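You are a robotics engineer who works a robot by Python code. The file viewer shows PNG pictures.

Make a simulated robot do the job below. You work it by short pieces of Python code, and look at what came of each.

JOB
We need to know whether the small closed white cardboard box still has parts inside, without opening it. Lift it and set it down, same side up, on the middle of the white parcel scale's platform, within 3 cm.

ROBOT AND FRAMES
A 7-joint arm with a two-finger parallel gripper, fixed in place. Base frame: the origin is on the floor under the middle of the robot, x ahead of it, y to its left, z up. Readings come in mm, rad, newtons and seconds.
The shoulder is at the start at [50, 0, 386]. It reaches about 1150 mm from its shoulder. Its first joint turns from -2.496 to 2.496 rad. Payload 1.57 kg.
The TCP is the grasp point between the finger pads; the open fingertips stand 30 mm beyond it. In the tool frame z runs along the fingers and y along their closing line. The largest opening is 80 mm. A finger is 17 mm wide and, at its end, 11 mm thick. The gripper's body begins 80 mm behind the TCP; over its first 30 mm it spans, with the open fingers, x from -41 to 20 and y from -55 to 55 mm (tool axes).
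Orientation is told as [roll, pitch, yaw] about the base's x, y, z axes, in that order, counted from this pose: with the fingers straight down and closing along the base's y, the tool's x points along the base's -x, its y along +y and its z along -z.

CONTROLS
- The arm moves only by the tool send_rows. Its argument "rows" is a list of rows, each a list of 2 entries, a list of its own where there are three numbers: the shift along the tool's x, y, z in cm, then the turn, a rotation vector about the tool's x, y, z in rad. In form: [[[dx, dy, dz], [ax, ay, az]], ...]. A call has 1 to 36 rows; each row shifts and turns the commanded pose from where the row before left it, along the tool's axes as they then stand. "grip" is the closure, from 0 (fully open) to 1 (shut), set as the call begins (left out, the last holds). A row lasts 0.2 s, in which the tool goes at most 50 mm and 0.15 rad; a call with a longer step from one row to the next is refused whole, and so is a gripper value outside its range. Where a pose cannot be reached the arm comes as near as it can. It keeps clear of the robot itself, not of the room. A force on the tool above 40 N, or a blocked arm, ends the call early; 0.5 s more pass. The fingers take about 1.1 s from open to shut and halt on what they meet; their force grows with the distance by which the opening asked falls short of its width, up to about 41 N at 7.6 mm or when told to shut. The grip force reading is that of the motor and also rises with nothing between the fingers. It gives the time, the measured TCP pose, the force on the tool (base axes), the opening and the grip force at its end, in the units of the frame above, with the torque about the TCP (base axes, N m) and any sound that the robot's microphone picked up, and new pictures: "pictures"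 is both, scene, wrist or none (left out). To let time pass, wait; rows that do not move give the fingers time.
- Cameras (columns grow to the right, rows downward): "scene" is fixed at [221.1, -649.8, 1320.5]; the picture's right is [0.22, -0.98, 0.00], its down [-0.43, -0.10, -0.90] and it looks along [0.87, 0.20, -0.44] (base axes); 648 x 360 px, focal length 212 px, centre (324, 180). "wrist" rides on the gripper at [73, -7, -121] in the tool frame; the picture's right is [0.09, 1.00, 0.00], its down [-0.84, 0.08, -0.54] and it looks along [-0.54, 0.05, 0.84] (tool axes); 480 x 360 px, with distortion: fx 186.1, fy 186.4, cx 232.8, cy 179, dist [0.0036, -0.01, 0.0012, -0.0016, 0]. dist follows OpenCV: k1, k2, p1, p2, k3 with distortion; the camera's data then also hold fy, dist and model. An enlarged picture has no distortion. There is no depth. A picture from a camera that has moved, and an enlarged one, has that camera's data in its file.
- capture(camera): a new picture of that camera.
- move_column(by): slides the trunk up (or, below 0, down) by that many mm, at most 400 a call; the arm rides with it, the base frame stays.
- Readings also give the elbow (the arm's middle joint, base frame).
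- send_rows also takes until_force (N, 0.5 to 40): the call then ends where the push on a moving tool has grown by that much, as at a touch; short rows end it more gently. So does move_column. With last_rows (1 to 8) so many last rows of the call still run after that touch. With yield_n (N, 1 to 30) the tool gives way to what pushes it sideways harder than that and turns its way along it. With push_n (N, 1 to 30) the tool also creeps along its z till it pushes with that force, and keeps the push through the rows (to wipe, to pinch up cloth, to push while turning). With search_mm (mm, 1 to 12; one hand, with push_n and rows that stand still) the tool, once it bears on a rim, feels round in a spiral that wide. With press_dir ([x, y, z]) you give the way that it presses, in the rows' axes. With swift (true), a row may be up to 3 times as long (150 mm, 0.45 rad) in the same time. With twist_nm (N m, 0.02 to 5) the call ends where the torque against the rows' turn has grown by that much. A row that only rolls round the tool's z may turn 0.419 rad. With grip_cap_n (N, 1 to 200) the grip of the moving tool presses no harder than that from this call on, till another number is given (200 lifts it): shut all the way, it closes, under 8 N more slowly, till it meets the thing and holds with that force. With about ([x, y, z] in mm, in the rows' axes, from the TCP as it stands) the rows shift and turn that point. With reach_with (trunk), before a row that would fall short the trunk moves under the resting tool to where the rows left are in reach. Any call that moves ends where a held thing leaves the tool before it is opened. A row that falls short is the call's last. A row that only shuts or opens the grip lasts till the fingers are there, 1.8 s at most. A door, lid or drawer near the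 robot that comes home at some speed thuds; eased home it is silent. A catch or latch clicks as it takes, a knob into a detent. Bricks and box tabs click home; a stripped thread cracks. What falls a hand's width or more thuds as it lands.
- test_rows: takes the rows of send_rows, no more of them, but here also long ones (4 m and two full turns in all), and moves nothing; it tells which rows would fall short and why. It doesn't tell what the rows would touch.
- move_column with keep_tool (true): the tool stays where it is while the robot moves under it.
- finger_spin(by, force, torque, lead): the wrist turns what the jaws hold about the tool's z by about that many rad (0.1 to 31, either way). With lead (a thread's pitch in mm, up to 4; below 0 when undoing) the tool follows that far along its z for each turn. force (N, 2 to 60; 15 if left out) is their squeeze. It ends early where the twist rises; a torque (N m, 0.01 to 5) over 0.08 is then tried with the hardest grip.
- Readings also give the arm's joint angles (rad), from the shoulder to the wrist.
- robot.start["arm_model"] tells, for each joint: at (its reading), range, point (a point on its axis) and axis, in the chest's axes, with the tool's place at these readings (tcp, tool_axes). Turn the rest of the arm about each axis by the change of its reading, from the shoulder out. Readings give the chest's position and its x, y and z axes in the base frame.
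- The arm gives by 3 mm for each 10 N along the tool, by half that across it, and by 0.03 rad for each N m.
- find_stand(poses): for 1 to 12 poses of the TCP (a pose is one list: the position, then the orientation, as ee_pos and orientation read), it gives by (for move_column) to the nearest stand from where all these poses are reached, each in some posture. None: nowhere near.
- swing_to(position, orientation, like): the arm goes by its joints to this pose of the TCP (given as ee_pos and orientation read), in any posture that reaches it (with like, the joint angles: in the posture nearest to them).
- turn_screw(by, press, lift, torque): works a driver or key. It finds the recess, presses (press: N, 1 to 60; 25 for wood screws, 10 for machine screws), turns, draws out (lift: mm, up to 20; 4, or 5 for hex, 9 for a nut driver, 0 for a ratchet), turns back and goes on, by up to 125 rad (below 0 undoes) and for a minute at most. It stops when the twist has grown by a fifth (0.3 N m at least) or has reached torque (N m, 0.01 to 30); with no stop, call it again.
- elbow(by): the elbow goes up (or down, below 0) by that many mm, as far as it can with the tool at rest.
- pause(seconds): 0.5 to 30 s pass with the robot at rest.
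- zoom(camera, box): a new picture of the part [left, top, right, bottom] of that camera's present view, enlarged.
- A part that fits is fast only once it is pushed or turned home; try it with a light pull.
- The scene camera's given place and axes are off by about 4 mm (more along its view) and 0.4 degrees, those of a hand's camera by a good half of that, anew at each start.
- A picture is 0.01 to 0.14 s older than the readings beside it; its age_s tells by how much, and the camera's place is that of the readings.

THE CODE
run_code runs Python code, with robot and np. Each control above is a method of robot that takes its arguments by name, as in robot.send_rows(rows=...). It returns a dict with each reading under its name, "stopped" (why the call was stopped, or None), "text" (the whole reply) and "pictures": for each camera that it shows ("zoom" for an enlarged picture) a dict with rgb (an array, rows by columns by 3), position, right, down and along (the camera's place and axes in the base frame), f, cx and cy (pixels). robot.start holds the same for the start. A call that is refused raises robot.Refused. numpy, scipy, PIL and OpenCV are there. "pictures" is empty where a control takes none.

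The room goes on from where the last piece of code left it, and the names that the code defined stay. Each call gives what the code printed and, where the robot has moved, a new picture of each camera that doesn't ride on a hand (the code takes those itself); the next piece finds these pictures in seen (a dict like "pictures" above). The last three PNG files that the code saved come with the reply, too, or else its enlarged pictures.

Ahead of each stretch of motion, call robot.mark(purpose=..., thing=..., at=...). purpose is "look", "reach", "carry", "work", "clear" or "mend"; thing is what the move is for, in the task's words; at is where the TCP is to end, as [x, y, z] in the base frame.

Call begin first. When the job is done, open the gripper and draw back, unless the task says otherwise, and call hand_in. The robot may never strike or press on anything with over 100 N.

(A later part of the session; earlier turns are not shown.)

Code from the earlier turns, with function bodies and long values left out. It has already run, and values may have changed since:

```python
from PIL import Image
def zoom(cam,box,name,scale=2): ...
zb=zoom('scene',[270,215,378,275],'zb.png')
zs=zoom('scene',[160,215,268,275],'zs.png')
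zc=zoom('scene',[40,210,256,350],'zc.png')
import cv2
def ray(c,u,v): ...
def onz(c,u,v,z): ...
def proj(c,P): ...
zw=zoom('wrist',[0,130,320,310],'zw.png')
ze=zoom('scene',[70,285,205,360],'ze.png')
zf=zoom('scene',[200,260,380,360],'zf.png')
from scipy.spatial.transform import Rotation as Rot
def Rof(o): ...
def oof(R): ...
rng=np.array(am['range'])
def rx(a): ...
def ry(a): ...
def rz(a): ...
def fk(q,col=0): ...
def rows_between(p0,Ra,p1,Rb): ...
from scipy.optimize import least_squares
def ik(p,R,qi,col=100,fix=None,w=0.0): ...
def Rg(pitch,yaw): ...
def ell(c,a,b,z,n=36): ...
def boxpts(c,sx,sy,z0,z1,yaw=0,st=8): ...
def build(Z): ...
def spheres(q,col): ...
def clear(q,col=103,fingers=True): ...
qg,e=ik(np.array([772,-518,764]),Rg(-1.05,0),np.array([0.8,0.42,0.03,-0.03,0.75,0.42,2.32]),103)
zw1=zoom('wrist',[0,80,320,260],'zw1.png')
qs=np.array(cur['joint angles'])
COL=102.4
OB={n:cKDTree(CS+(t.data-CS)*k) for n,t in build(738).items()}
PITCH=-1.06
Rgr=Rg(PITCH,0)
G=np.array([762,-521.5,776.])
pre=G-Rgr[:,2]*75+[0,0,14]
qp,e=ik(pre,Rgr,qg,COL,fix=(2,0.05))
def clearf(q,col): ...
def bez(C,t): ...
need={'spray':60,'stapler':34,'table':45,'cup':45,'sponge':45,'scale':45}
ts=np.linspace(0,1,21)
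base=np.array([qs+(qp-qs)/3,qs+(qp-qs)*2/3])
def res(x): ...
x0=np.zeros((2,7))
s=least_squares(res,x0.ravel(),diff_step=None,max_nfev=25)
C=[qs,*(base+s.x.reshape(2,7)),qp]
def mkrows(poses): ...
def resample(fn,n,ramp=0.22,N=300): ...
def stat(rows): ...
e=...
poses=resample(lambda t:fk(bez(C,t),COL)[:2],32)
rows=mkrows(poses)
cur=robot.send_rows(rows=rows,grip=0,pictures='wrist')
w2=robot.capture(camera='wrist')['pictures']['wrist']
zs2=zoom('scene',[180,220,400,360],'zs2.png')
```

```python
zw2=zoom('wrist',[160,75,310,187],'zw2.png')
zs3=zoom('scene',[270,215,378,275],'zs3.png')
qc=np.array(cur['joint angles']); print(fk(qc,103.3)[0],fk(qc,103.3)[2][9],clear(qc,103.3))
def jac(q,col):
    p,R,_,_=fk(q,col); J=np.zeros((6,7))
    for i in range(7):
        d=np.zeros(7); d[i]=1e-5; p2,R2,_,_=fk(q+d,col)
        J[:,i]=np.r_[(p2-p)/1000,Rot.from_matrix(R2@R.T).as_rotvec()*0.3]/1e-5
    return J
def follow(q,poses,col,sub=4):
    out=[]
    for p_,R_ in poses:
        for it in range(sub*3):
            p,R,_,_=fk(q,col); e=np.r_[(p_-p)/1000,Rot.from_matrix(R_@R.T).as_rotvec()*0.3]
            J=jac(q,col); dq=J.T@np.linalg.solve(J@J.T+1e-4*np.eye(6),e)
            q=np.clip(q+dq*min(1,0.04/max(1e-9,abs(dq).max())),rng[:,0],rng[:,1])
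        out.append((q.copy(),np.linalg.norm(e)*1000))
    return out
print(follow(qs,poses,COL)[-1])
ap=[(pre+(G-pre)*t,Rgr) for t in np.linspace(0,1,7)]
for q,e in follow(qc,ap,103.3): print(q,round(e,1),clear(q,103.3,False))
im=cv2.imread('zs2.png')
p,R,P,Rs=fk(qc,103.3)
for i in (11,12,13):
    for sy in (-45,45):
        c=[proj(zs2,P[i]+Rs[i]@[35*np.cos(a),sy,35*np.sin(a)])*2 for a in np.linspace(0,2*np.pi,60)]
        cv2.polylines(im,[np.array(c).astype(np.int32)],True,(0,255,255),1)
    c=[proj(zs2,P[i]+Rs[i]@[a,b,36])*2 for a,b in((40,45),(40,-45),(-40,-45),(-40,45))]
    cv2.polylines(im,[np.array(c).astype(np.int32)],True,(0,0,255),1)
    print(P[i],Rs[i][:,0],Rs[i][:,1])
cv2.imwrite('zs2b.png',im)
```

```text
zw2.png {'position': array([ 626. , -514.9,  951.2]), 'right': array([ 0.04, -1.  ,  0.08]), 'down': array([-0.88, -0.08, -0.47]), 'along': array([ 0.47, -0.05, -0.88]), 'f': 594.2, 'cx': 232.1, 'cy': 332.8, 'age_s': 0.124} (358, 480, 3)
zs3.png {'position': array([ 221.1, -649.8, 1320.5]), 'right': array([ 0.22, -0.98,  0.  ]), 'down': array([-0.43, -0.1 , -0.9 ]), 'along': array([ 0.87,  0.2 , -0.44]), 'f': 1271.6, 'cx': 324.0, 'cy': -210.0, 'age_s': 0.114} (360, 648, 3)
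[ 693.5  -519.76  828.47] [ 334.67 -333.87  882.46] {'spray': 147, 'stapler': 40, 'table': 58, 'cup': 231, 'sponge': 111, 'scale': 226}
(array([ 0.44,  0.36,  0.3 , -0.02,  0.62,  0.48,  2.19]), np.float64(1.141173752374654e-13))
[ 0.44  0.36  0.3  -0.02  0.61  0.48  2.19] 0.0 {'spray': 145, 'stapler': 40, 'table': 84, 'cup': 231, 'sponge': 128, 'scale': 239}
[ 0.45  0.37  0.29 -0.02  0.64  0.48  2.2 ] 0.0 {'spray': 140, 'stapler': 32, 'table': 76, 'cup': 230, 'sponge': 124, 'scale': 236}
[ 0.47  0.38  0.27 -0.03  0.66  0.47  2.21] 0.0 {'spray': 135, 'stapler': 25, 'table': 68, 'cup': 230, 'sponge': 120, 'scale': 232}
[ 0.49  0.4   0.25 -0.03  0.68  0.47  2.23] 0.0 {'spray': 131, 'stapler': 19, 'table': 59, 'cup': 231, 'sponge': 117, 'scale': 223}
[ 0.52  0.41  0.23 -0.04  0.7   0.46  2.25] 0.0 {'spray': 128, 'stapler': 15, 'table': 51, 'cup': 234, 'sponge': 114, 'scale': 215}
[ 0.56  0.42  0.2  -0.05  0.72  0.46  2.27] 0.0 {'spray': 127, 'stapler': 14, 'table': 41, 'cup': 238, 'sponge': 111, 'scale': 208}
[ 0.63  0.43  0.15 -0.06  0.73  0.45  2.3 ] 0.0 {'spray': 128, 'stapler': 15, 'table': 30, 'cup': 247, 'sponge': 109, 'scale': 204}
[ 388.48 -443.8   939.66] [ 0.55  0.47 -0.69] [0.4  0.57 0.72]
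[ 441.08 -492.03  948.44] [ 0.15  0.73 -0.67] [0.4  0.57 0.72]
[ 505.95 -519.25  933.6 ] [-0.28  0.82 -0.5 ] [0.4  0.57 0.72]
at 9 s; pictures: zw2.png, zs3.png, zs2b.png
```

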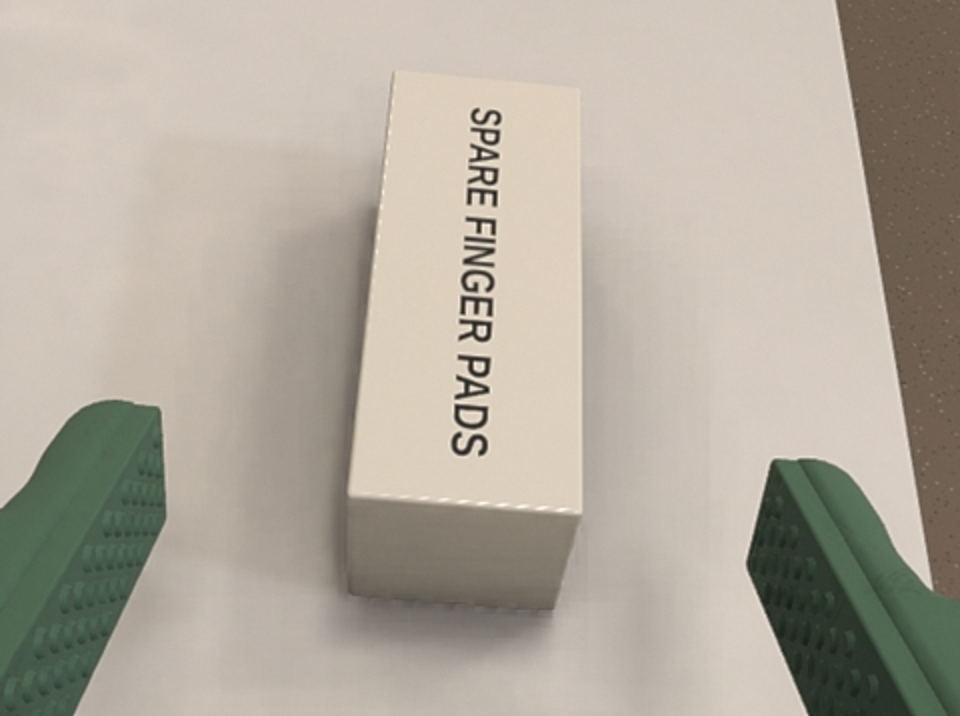

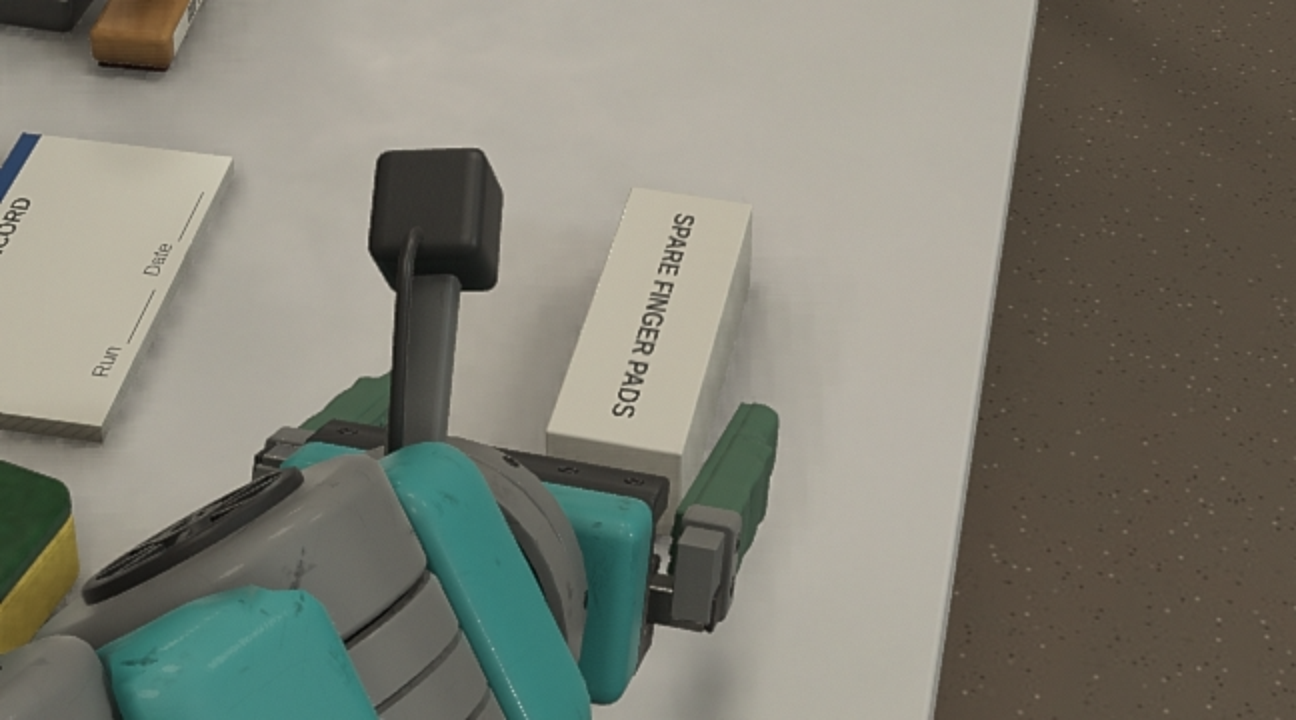

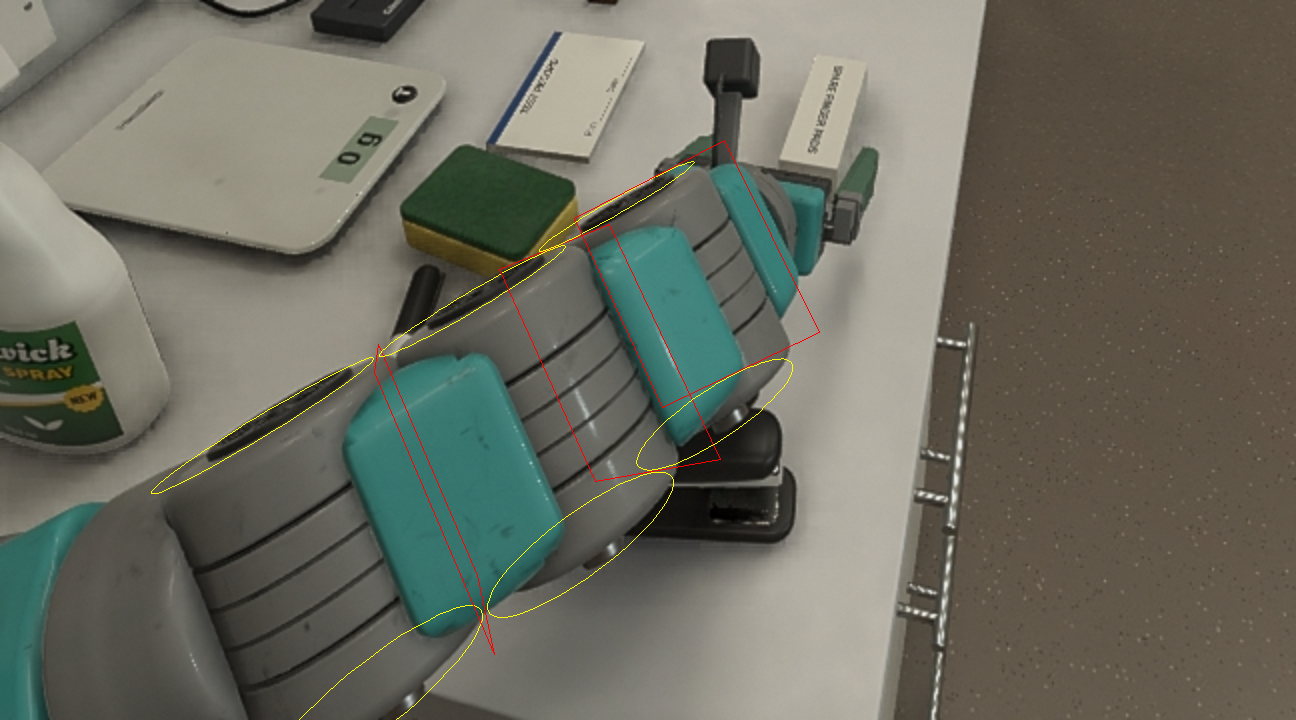

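```python
obsW=[(348,494),(582,513),(580,89),(394,70),(349,594),(553,611)]
obsS=[(547,431),(681,455),(752,205),(632,187),(547,513),(679,537)]
def corners(x):
    cx,cy,z0,L,W,H,a=x
    return [np.array([cx,cy,z0])+rz(a)@[sx*L/2,sy*W/2,h*H] for sx,sy,h in((-1,1,1),(-1,-1,1),(1,-1,1),(1,1,1),(-1,1,0),(-1,-1,0))]
for Zt in (740,745,750,755,760):
    for cam,ob in ((zw2,obsW),(zb,obsS)):
        f=lambda x:np.concatenate([proj(cam,c)*2-o for c,o in zip(corners([x[0],x[1],Zt,*x[2:]]),ob)])
        s=least_squares(f,[795,-521,108,39,32,0]); print(Zt,s.x,round(s.x[-1],3),abs(s.fun).max().round(1))
# fingertip check of both cameras
pc=np.array(cur['ee_pos']); Rc=Rof(cur['orientation'])
for loc in ([8.5,-40,30],[-8.5,-40,30],[8.5,40,30],[-8.5,40,30]): print(loc,proj(zw2,pc+Rc@loc)*2,proj(zs3,pc+Rc@loc)*2)
for Zt in (745,750,755): print('edge',Zt,[onz(zw2,u/2,v/2,Zt)[:2] for u,v in((836,0),(931,585))],[onz(zb,u/2,v/2,Zt)[:2] for u,v in((1032,0),(928,718))])
```

```text
740 [ 812.07 -523.7   118.12   42.54   35.07    0.  ] 0.001 0.5
740 [ 805.58 -518.91  110.16   39.84   32.33    0.  ] 0.0 1.2
745 [ 807.67 -523.49  115.32   41.53   34.24    0.  ] 0.001 0.5
745 [ 800.54 -520.04  109.21   39.5    32.05    0.  ] 0.0 1.2
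750 [ 803.26 -523.28  112.53   40.53   33.41    0.  ] 0.001 0.5
750 [ 795.51 -521.17  108.26   39.15   31.78    0.  ] 0.0 1.2
755 [ 798.86 -523.08  109.73   39.52   32.58    0.  ] 0.001 0.5
755 [ 790.48 -522.29  107.31   38.81   31.5     0.  ] 0.0 1.2
760 [ 794.45 -522.87  106.93   38.51   31.75    0.  ] 0.001 0.5
760 [ 785.44 -523.42  106.36   38.47   31.22    0.  ] 0.0 1.2
[8.5, -40, 30] [169.12 445.82] [456.14 354.23]
[-8.5, -40, 30] [174.02 558.69] [449.08 416.82]
[8.5, 40, 30] [758.23 496.25] [743.85 402.31]
[-8.5, 40, 30] [731.65 603.65] [736.91 466.41]
edge 745 [array([ 964.13, -625.45]), array([ 763.67, -624.87])] [array([1032.04, -615.65]), array([ 700.03, -617.69])]
edge 750 [array([ 955.94, -622.77]), array([ 760.33, -622.2 ])] [array([1024.99, -615.95]), array([ 695.87, -617.97])]
edge 755 [array([ 947.74, -620.09]), array([ 756.99, -619.54])] [array([1017.95, -616.25]), array([ 691.71, -618.25])]
at 9 s; pictures: none, as the robot has not moved
```

```python
def adj(c,d):
    M=np.array([c['right'],c['down'],c['along']]).T
    c2=dict(c); c2['position']=c['position']+M@d[:3]; M2=M@Rot.from_rotvec(np.radians(d[3:6])).as_matrix()
    c2['right'],c2['down'],c2['along']=M2.T; return c2
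def resid(x):
    ds,dw=x[:6],x[6:12]; bx=x[12:19]; Zt=bx[2]; ex,ey,ta=x[19:22]; fo=x[22]; out=[]
    out+=list(ds/[4,4,8,.4,.4,.4])+list(dw/[2.4,2.4,4.8,.24,.24,.24])+[(fo-0.5)/0.7]
    for cam,ob,d in ((zw2,obsW,dw),(zb,obsS,ds)):
        for c,o in zip(corners(bx),ob): out+=list((proj(adj(cam,d),c)*2-o)/2)
    for loc,o in zip(([8.5,-40-fo,30],[-8.5,-40-fo,30],[8.5,40+fo,30],[-8.5,40+fo,30]),((160,407),(166,523),(773,460),(748,565))):
        out+=list((proj(adj(zw2,dw),pc+Rc@loc)*2-o)/5)
    out+=list((proj(adj(zs3,ds),pc+Rc@[8.5,40+fo,30])*2-(742,404))/4)
    for cam,d,ob in ((zw,dw,((0,291),(895,349))),(zw1,dw,((0,265),(832,333))),(ze,ds,((170,228),(1290,552))),(zf,ds,((470,718),))):
        for u,v in ob:
            P=onz(adj(cam,d),u/2,v/2,Zt); out.append((P[0]+ta*P[1]-ex)/1.5)
    for cam,d,ob in ((zw2,dw,((836,0),(931,585))),(zb,ds,((1032,0),(928,718)))):
        for u,v in ob:
            P=onz(adj(cam,d),u/2,v/2,Zt); out.append((P[1]-ta*P[0]-ey)/1.5)
    return np.array(out)
s=least_squares(resid,np.r_[np.zeros(12),795,-521,750,108,39,32,0,430,-618,0,0.5])
sd=np.sqrt(np.diag(np.linalg.inv(s.jac.T@s.jac)))
print(s.x[:6],s.x[6:12]);print(s.x[12:],sd[12:]);print(s.fun)
DS,DW,BX=s.x[:6],s.x[6:12],s.x[12:19]
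```

```text
[-0.53 -0.58 -3.04  0.05  0.13 -0.11] [-0.46  4.29  3.13 -0.12 -0.03  0.06]
[ 794.8  -523.02  751.37  108.63   39.22   32.24   -0.    428.99 -621.18    0.      0.82] [1.85 0.44 2.11 1.05 0.39 0.54 0.   1.41 3.03 0.   0.45]
[-0.13 -0.14 -0.38  0.14  0.32 -0.26 -0.19  1.79  0.65 -0.52 -0.13  0.24  0.45 -0.08  0.01 -0.28  0.13 -0.01  0.07  0.05  0.24  0.03  0.05  0.26 -0.45 -0.52  0.01 -0.18 -0.41  0.03 -0.17  0.16 -0.23
  0.32  0.5   0.35  0.29  0.14 -0.25  0.08 -0.01  0.2  -0.28 -0.37  0.98 -0.21  0.02 -0.57 -0.61  0.66  0.66  0.15 -0.28 -0.01 -0.27  0.37  0.22 -0.32]
at 9 s; pictures: none, as the robot has not moved
```

```python
G=np.array([762.5,-523,778.5])
def line(p0,Ra,p1,Rb):
    rv=Rot.from_matrix(Ra.T@Rb).as_rotvec()
    return lambda t:(p0+(p1-p0)*t,Ra@Rot.from_rotvec(rv*t).as_matrix())
def now(): return np.array(cur['ee_pos']),Rof(cur['orientation'])
rows=mkrows(resample(line(*now(),G,Rgr),8,ramp=0.4)); print(stat(rows),robot.test_rows(rows=rows)['text'])
robot.mark(purpose='reach',thing='small closed white cardboard box',at=list(map(float,G)))
cur=robot.send_rows(rows=rows)
print(cur['text'])
w3=robot.capture(camera='wrist')['pictures']['wrist']
Image.fromarray(w3['rgb']).resize((960,720),Image.BICUBIC).save('w3.png')
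zw3=zoom('wrist',[135,65,335,215],'zw3.png')
print([proj(adj(zw3,DW),c)*2 for c in corners(BX)])
zs4=zoom('scene',[180,220,400,360],'zs4.png')
print(clear(np.array(cur['joint angles']),103.3,False))
```

```text
(np.float64(1.4869032254092096), np.float64(0.0004818333873767876)) every row is in reach
clock: 11.2
ee_pos: [765.3, -521.0, 779.3]
orientation: [-0.003, 1.053, 3.138]
wrist_force: [0.0, 1.0, 1.7]
ft_torque: [-0.01, 0.25, -0.04]
opening: 79.9
grip_force: 0.0
joint angles: [0.661, 0.431, 0.126, -0.056, 0.728, 0.45, 2.325]
elbow: [381.6, -358.7, 825.0]
joints allow a turn about the tool's z of: [0.698, -5.411]
trunk travel left (down, up): [-208.0, 2.0]
chest position: [2.2, -1.2, 573.8]
chest axes: [[1.0, 0.0001, -0.0019], [-0.0001, 1.0, 0.0016], [0.0019, -0.0016, 1.0]]
zw3.png {'position': array([ 696. , -515. ,  901.3]), 'right': array([ 0.04, -1.  ,  0.08]), 'down': array([-0.88, -0.07, -0.46]), 'along': array([ 0.46, -0.05, -0.88]), 'f': 443.2, 'cx': 233.7, 'cy': 272.9, 'age_s': 0.139} (358, 480, 3)
[array([334.31, 614.67]), array([618.01, 634.25]), array([598.08, 116.  ]), array([397.3 ,  96.48]), array([345.16, 689.07]), array([575.26, 704.04])]
zs4.png {'position': array([ 221.1, -649.8, 1320.5]), 'right': array([ 0.22, -0.98,  0.  ]), 'down': array([-0.43, -0.1 , -0.9 ]), 'along': array([ 0.87,  0.2 , -0.44]), 'f': 545.0, 'cx': 411.4, 'cy': -102.9, 'age_s': 0.129} (360, 648, 3)
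{'spray': 130, 'stapler': 21, 'table': 33, 'cup': 252, 'sponge': 108, 'scale': 206}
at 11 s; pictures: scene, w3.png, zw3.png, zs4.png
```

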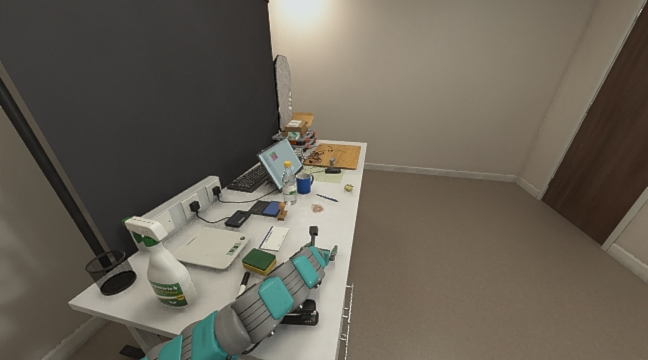

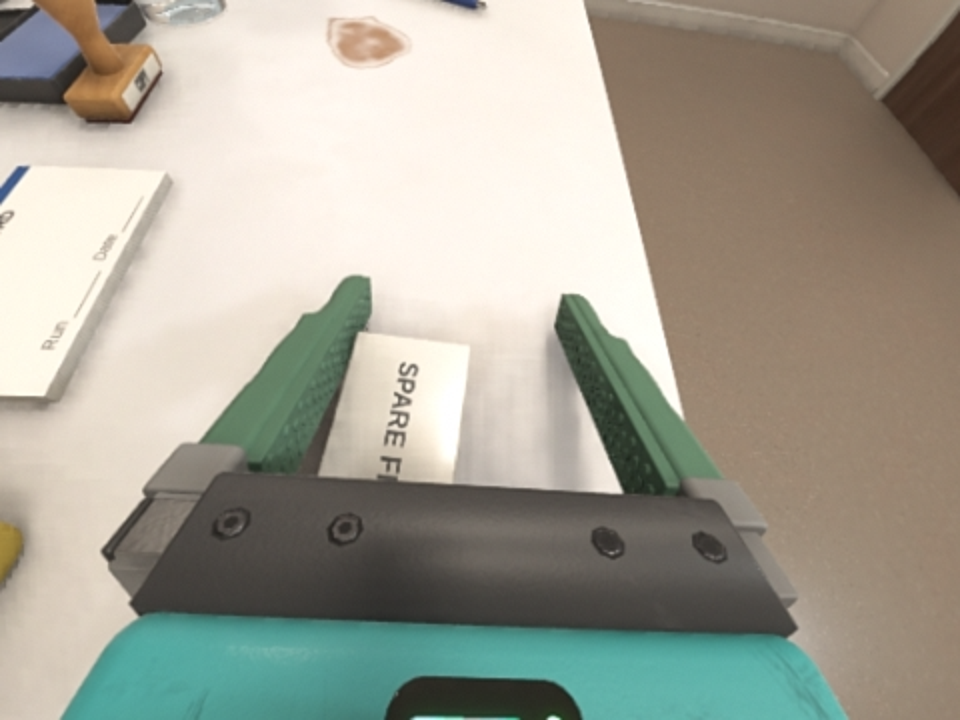

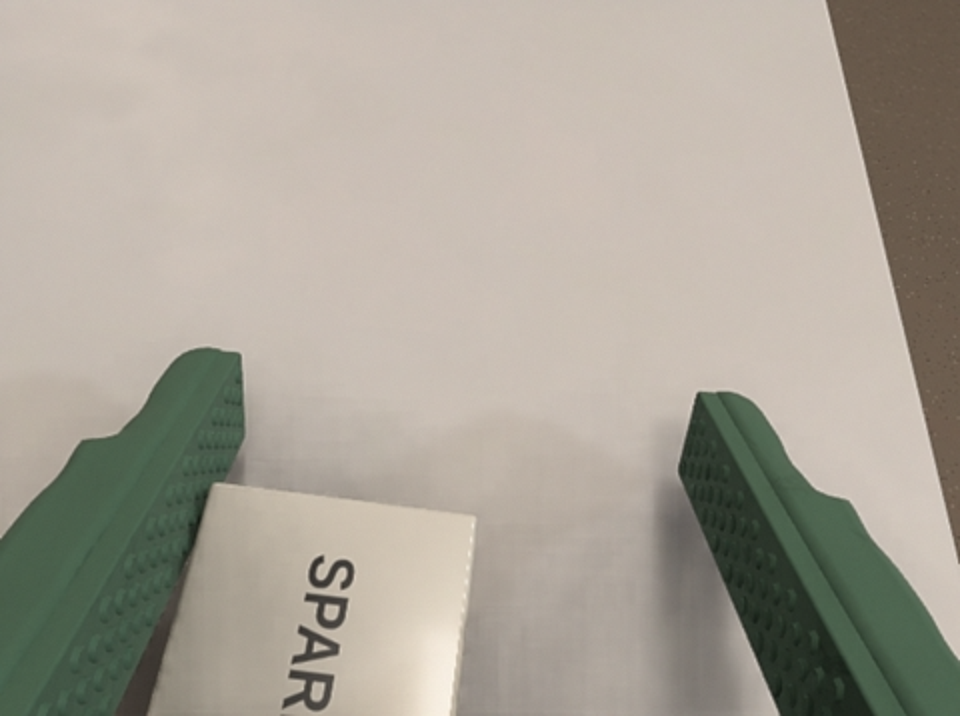

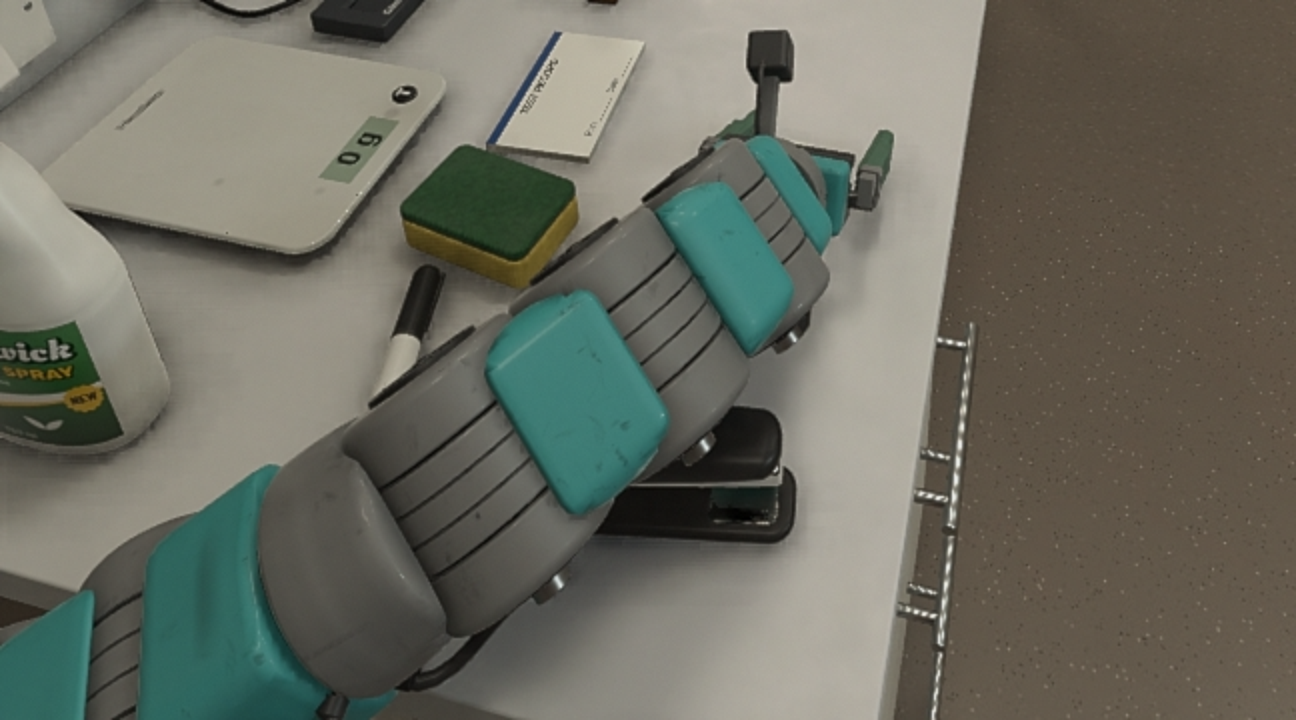

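```python
ZT=BX[2]; H=BX[5]
zw4=zoom('wrist',[130,130,300,257],'zw4.png')
for h in (H,H+3):
    print([onz(adj(zw3,DW),u/2,v/2,ZT+h) for u,v in((213,483),(476,517),(148,715),(454,715))])
zs5=zoom('scene',[270,215,378,275],'zs5.png')
zs6=zoom('scene',[120,140,400,340],'zs6.png')
r=robot.capture(camera='wrist'); print(r['text'])
```

```text
zw4.png {'position': array([ 696. , -515. ,  901.3]), 'right': array([ 0.04, -1.  ,  0.08]), 'down': array([-0.88, -0.07, -0.46]), 'along': array([ 0.46, -0.05, -0.88]), 'f': 525.7, 'cx': 289.7, 'cy': 138.5, 'age_s': 0.139} (358, 480, 3)
[array([ 759.8 , -483.64,  783.61]), array([ 757.4 , -522.19,  783.61]), array([ 724.98, -481.48,  783.61]), array([ 727.52, -520.44,  783.61])]
[array([ 758.04, -484.47,  786.61]), array([ 755.71, -522.  ,  786.61]), array([ 724.15, -482.37,  786.61]), array([ 726.62, -520.29,  786.61])]
zs5.png {'position': array([ 221.1, -649.8, 1320.5]), 'right': array([ 0.22, -0.98,  0.  ]), 'down': array([-0.43, -0.1 , -0.9 ]), 'along': array([ 0.87,  0.2 , -0.44]), 'f': 1271.6, 'cx': 324.0, 'cy': -210.0, 'age_s': 0.129} (360, 648, 3)
zs6.png {'position': array([ 221.1, -649.8, 1320.5]), 'right': array([ 0.22, -0.98,  0.  ]), 'down': array([-0.43, -0.1 , -0.9 ]), 'along': array([ 0.87,  0.2 , -0.44]), 'f': 381.5, 'cx': 439.2, 'cy': 72.0, 'age_s': 0.129} (360, 648, 3)
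taken
at 11 s; pictures: zw4.png, zs5.png, zs6.png
```

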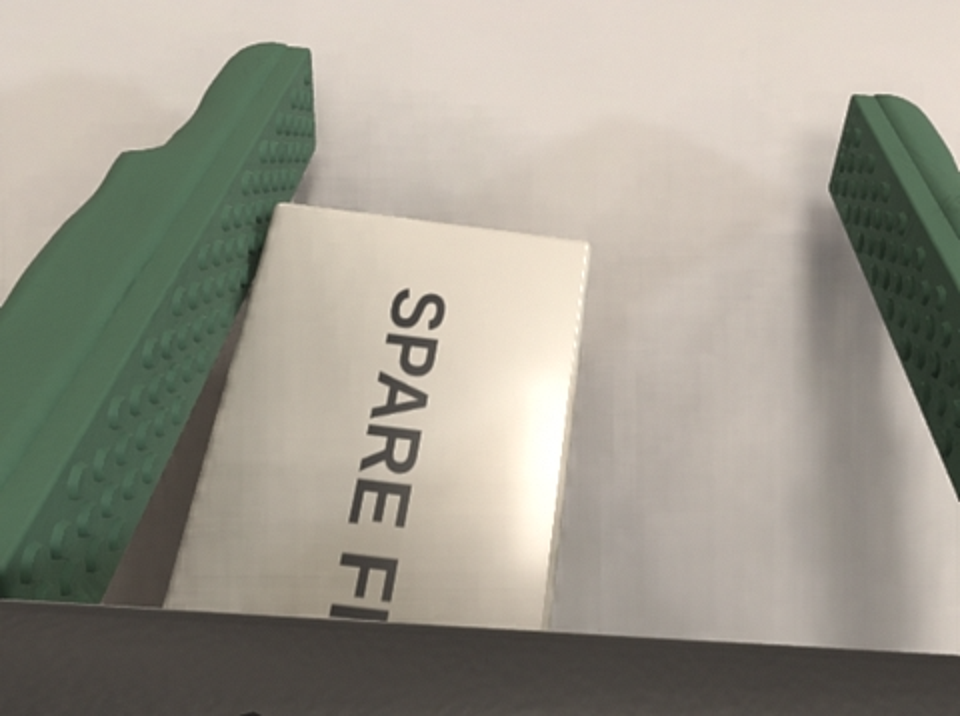

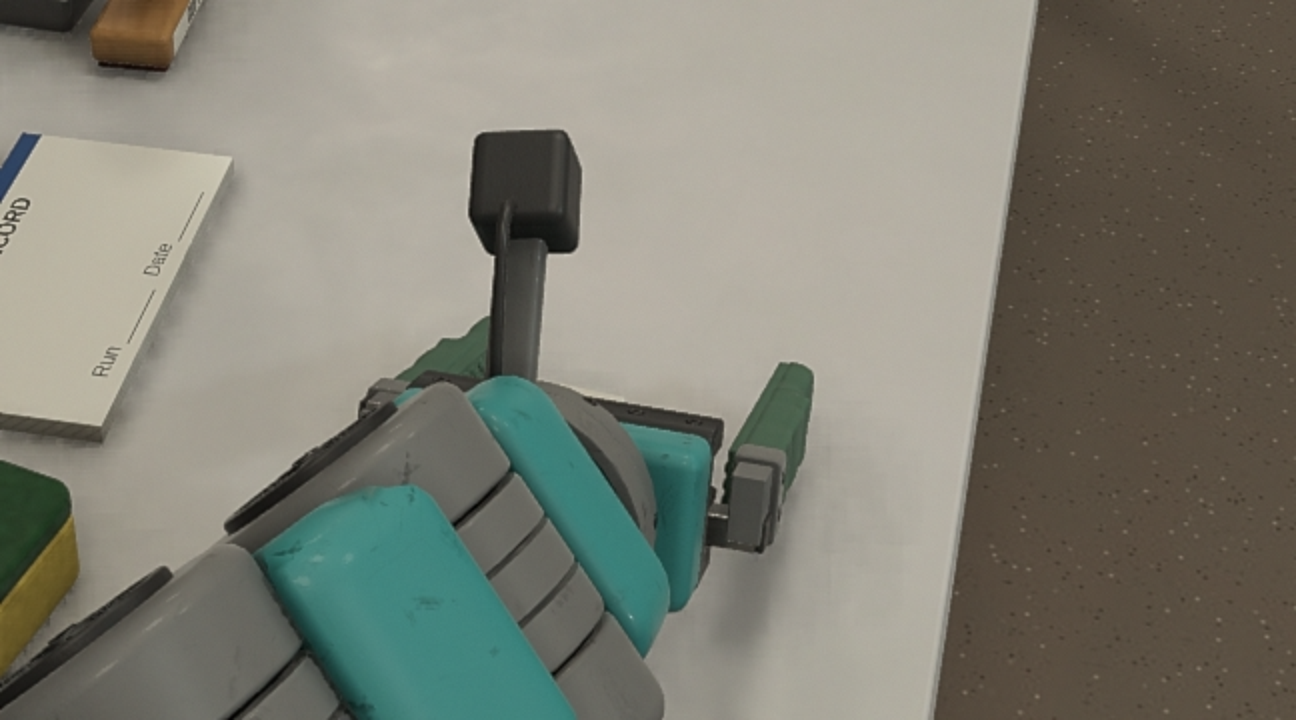

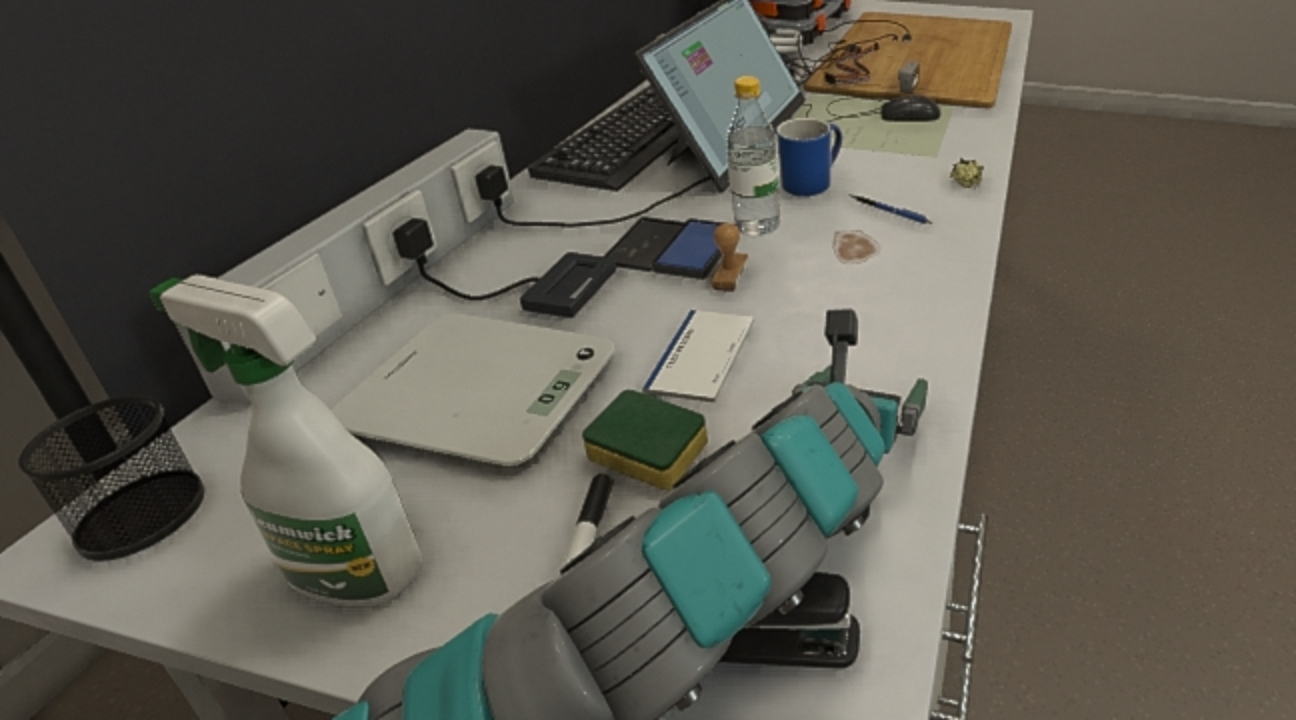

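```python
A=[onz(adj(zw4,DW),u/2,v/2,ZT+H) for u,v in((277,202),(590,241),(163,608),(545,627))]; print(A)
d=(A[0]-A[2])+(A[1]-A[3]); byaw=np.arctan2(d[1],d[0]); e_=A[0]-A[1]; print(byaw,np.arctan2(-e_[0],e_[1]))
u_=np.array([np.cos(byaw),np.sin(byaw),0]); BC=(A[0]+A[1])/2-u_*BX[3]/2; print('centre',BC)
zsa=adj(zs,DS)
for h in (14,18,22):
    E=[onz(zsa,u/2,v/2,ZT+h)[:2] for u,v in((145,465),(490,170),(600,149),(1040,221),(1040,320),(850,555),(660,632),(230,537))]
    print(h,np.array(E).T,'mid',(E[2][0]+E[3][0]+E[6][0]+E[7][0])/4,(E[0][1]+E[1][1]+E[4][1]+E[5][1])/4)
qc=np.array(cur['joint angles']); COL=103.3
SC=np.array([695,-128.])
for pt in (-0.8,-0.85,-0.9,-0.95):
    for off in (-5,5,15):
        Pg=BC+u_*off; Pg[2]=779.5
        q,e=follow(qc,[(Pg,Rg(pt,byaw))],COL,sub=8)[-1]
        print(pt,off,'grasp',q,round(e,1),clear(q,COL,False))
        for yaw in (0.95,1.05,1.15):
            Pp=np.array([SC[0]+off*np.cos(yaw),SC[1]+off*np.sin(yaw),798])
            q2,e=ik(Pp,Rg(pt,yaw),q,COL,w=0.5)
            print('      place',yaw,q2,round(e,1),clear(q2,COL,False)['spray'])
```

```text
[array([ 759.87, -483.55,  783.61]), array([ 757.67, -522.23,  783.61]), array([ 711.36, -480.53,  783.61]), array([ 711.63, -519.31,  783.61])]
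-0.06271905813003298 -0.056775813188627094
centre [ 704.56 -499.48  783.61]
14 [[ 634.32  768.97  786.69  787.14  745.75  650.4   615.74  617.43]
 [ -16.97  -18.83  -47.16 -212.03 -236.75 -235.3  -201.52  -62.62]] mid 701.749552729047 -126.96426945040878
18 [[ 631.33  765.02  782.61  783.06  741.96  647.3   612.89  614.57]
 [ -21.52  -23.36  -51.49 -215.17 -239.72 -238.28 -204.74  -66.84]] mid 698.2797238676318 -130.71914297799208
22 [[ 628.35  761.07  778.53  778.97  738.17  644.19  610.03  611.7 ]
 [ -26.06  -27.89  -55.82 -218.31 -242.68 -241.26 -207.96  -71.05]] mid 694.8098950062167 -134.47401650557535
-0.8 -5 grasp [0.6  0.34 0.14 0.04 0.41 0.46 2.36] 0.0 {'spray': 131, 'stapler': 33, 'table': 60, 'cup': 252, 'sponge': 92, 'scale': 205}
      place 0.95 [0.34 0.23 0.13 0.18 0.59 0.54 1.74] 0.0 4
      place 1.05 [0.36 0.25 0.12 0.14 0.64 0.59 1.71] 0.0 10
      place 1.15 [0.39 0.29 0.11 0.09 0.7  0.64 1.69] 0.0 10
-0.8 5 grasp [0.62 0.35 0.13 0.01 0.44 0.48 2.39] 0.0 {'spray': 126, 'stapler': 36, 'table': 60, 'cup': 251, 'sponge': 93, 'scale': 205}
      place 0.95 [0.36 0.23 0.11 0.18 0.62 0.54 1.75] 0.0 -2
      place 1.05 [0.38 0.25 0.1  0.14 0.66 0.59 1.72] 0.0 1
      place 1.15 [0.4  0.28 0.09 0.1  0.72 0.63 1.7 ] 0.0 3
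-0.8 15 grasp [ 0.66  0.38  0.1  -0.03  0.46  0.5   2.45] 0.0 {'spray': 123, 'stapler': 40, 'table': 60, 'cup': 252, 'sponge': 93, 'scale': 206}
      place 0.95 [0.38 0.23 0.08 0.18 0.66 0.54 1.76] 0.0 -9
      place 1.05 [0.41 0.25 0.07 0.14 0.7  0.58 1.73] 0.0 -6
      place 1.15 [0.44 0.28 0.06 0.1  0.76 0.63 1.71] 0.0 -4
-0.85 -5 grasp [0.57 0.32 0.17 0.07 0.42 0.43 2.29] 0.0 {'spray': 138, 'stapler': 25, 'table': 56, 'cup': 253, 'sponge': 90, 'scale': 203}
      place 0.95 [0.31 0.22 0.16 0.19 0.59 0.54 1.71] 0.0 12
      place 1.05 [0.33 0.25 0.16 0.15 0.64 0.59 1.68] 0.0 18
      place 1.15 [0.35 0.28 0.14 0.1  0.7  0.64 1.67] 0.0 18
-0.85 5 grasp [0.58 0.33 0.16 0.05 0.44 0.44 2.32] 0.0 {'spray': 130, 'stapler': 28, 'table': 56, 'cup': 250, 'sponge': 91, 'scale': 204}
      place 0.95 [0.31 0.22 0.15 0.19 0.61 0.53 1.72] 0.0 5
      place 1.05 [0.33 0.25 0.14 0.15 0.65 0.58 1.69] 0.0 9
      place 1.15 [0.35 0.28 0.13 0.11 0.71 0.63 1.67] 0.0 10
-0.85 15 grasp [0.6  0.35 0.14 0.03 0.46 0.45 2.36] 0.0 {'spray': 124, 'stapler': 32, 'table': 56, 'cup': 248, 'sponge': 91, 'scale': 204}
      place 0.95 [0.33 0.23 0.13 0.19 0.63 0.53 1.73] 0.0 -2
      place 1.05 [0.34 0.25 0.13 0.15 0.68 0.57 1.7 ] 0.0 1
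      place 1.15 [0.36 0.28 0.11 0.11 0.73 0.62 1.68] 0.0 2
-0.9 -5 grasp [0.54 0.3  0.2  0.1  0.44 0.4  2.23] 0.0 {'spray': 144, 'stapler': 18, 'table': 51, 'cup': 254, 'sponge': 88, 'scale': 202}
      place 0.95 [0.28 0.22 0.2  0.19 0.59 0.53 1.68] 0.0 20
      place 1.05 [0.3  0.25 0.19 0.15 0.64 0.58 1.65] 0.0 26
      place 1.15 [0.31 0.28 0.17 0.11 0.7  0.63 1.64] 0.0 25
-0.9 5 grasp [0.55 0.32 0.19 0.08 0.45 0.41 2.26] 0.0 {'spray': 136, 'stapler': 20, 'table': 51, 'cup': 250, 'sponge': 89, 'scale': 202}
      place 0.95 [0.28 0.22 0.18 0.19 0.61 0.52 1.69] 0.0 12
      place 1.05 [0.3  0.25 0.18 0.16 0.65 0.57 1.66] 0.0 17
      place 1.15 [0.31 0.28 0.16 0.11 0.71 0.63 1.65] 0.0 17
-0.9 15 grasp [0.56 0.33 0.18 0.06 0.47 0.42 2.29] 0.0 {'spray': 129, 'stapler': 24, 'table': 51, 'cup': 247, 'sponge': 90, 'scale': 203}
      place 0.95 [0.29 0.22 0.17 0.2  0.63 0.52 1.7 ] 0.0 5
      place 1.05 [0.3  0.25 0.16 0.16 0.67 0.57 1.67] 0.0 9
      place 1.15 [0.32 0.28 0.15 0.12 0.72 0.62 1.65] 0.0 9
-0.95 -5 grasp [0.51 0.29 0.23 0.12 0.46 0.37 2.17] 0.0 {'spray': 150, 'stapler': 10, 'table': 47, 'cup': 255, 'sponge': 87, 'scale': 201}
      place 0.95 [0.26 0.22 0.22 0.2  0.6  0.52 1.65] 0.0 24
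      place 1.05 [0.27 0.25 0.21 0.16 0.65 0.57 1.63] 0.0 34
      place 1.15 [0.29 0.28 0.2  0.11 0.71 0.63 1.62] 0.0 32
-0.95 5 grasp [0.51 0.3  0.22 0.1  0.47 0.38 2.19] 0.0 {'spray': 142, 'stapler': 12, 'table': 47, 'cup': 251, 'sponge': 87, 'scale': 201}
      place 0.95 [0.26 0.22 0.21 0.2  0.61 0.52 1.66] 0.0 20
      place 1.05 [0.27 0.25 0.2  0.16 0.66 0.57 1.64] 0.0 25
      place 1.15 [0.29 0.28 0.19 0.12 0.72 0.62 1.63] 0.0 24
-0.95 15 grasp [0.52 0.32 0.21 0.09 0.49 0.39 2.22] 0.0 {'spray': 134, 'stapler': 16, 'table': 47, 'cup': 247, 'sponge': 88, 'scale': 202}
      place 0.95 [0.26 0.22 0.2  0.2  0.63 0.51 1.67] 0.0 12
      place 1.05 [0.27 0.25 0.19 0.17 0.67 0.56 1.64] 0.0 17
      place 1.15 [0.28 0.28 0.18 0.12 0.73 0.61 1.63] 0.0 16
at 11 s; pictures: none, as the robot has not moved
```

```python
zca=adj(zc,DS); zw1a=adj(zw1,DW); zfa=adj(zf,DS)
print('scene base',[onz(zca,u/2,v/2,ZT+3)[:2].round(1) for u,v in((712,478),(750,497),(800,505),(840,501),(870,485),(893,460),(900,440))])
print('wrist base',[onz(zw1a,u/2,v/2,ZT+3)[:2].round(1) for u,v in((160,398),(200,392),(250,391),(300,396),(330,402),(360,416),(375,428))])
for z in range(940,1030,10): print(z,'collar',onz(zca,668/2,165/2,z)[:2],'top line',onz(zca,555/2,44/2,z)[:2],onz(zca,676/2,69/2,z)[:2],'back',onz(zca,748/2,122/2,z)[:2],onz(zca,705/2,160/2,z)[:2])
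def bottle(c=(514,-166),a=33,b=47):
    prof=[(0,a,b),(120,a,b),(140,a*.9,b*.88),(165,22,27),(185,16,17),(215,18,18)]
    hs=np.arange(0,216,8)
    sp=[ell(c,np.interp(h,[p[0] for p in prof],[p[1] for p in prof]),np.interp(h,[p[0] for p in prof],[p[2] for p in prof]),ZT+h) for h in hs]
    return np.vstack(sp+[boxpts((c[0],c[1]+20),30,112,ZT+222,ZT+268)])
B=bottle()
for nm,cam in (('zc',zca),('zw1',zw1a)):
    im=cv2.imread(nm+'.png')
    for P in B:
        if (P-cam['position'])@cam['along']>20:
            u,v=proj(cam,P)*2; cv2.circle(im,(int(u),int(v)),1,(0,0,255),-1)
    cv2.imwrite(nm+'_o.png',im)
im=cv2.imread('zf.png')
for P in OB['stapler'].data:
    if P[2]>OB['stapler'].data[:,2].max()-1 or P[2]<ZT:
        u,v=proj(zfa,P)*2; cv2.circle(im,(int(u),int(v)),2,(0,0,255) if P[2]>780 else (0,255,255),-1)
cv2.imwrite('zf_o.png',im)
```

```text
scene base [array([ 485. , -125.7]), array([ 480.9, -154.7]), array([ 483.2, -184.1]), array([ 489.7, -202.9]), array([ 500.7, -211.7]), array([ 515.5, -213.1]), array([ 526.4, -208.1])]
wrist base [array([ 488.9, -203.4]), array([ 483.8, -184. ]), array([ 481.2, -161.4]), array([ 481.9, -139.8]), array([ 484. , -127.2]), array([ 490.8, -115.5]), array([ 497.3, -110.2])]
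940 collar [ 525.3  -132.09] top line [590.99  22.64] [587.87 -66.16] back [ 560.39 -143.17] [ 532.27 -146.73]
950 collar [ 517.27 -145.63] top line [581.25   5.05] [578.21 -81.42] back [ 551.45 -156.42] [ 524.07 -159.89]
960 collar [ 509.25 -159.17] top line [571.51 -12.54] [568.55 -96.69] back [ 542.51 -169.67] [ 515.86 -173.04]
970 collar [ 501.23 -172.71] top line [561.77 -30.12] [ 558.9  -111.95] back [ 533.58 -182.92] [ 507.66 -186.2 ]
980 collar [ 493.21 -186.25] top line [552.04 -47.71] [ 549.24 -127.22] back [ 524.64 -196.17] [ 499.45 -199.36]
990 collar [ 485.19 -199.79] top line [542.3 -65.3] [ 539.58 -142.48] back [ 515.7  -209.42] [ 491.25 -212.52]
1000 collar [ 477.17 -213.33] top line [532.56 -82.88] [ 529.92 -157.75] back [ 506.76 -222.67] [ 483.05 -225.67]
1010 collar [ 469.15 -226.87] top line [ 522.82 -100.47] [ 520.26 -173.01] back [ 497.82 -235.93] [ 474.84 -238.83]
1020 collar [ 461.12 -240.41] top line [ 513.08 -118.06] [ 510.61 -188.27] back [ 488.88 -249.18] [ 466.64 -251.99]
at 11 s; pictures: zc_o.png, zw1_o.png, zf_o.png
```

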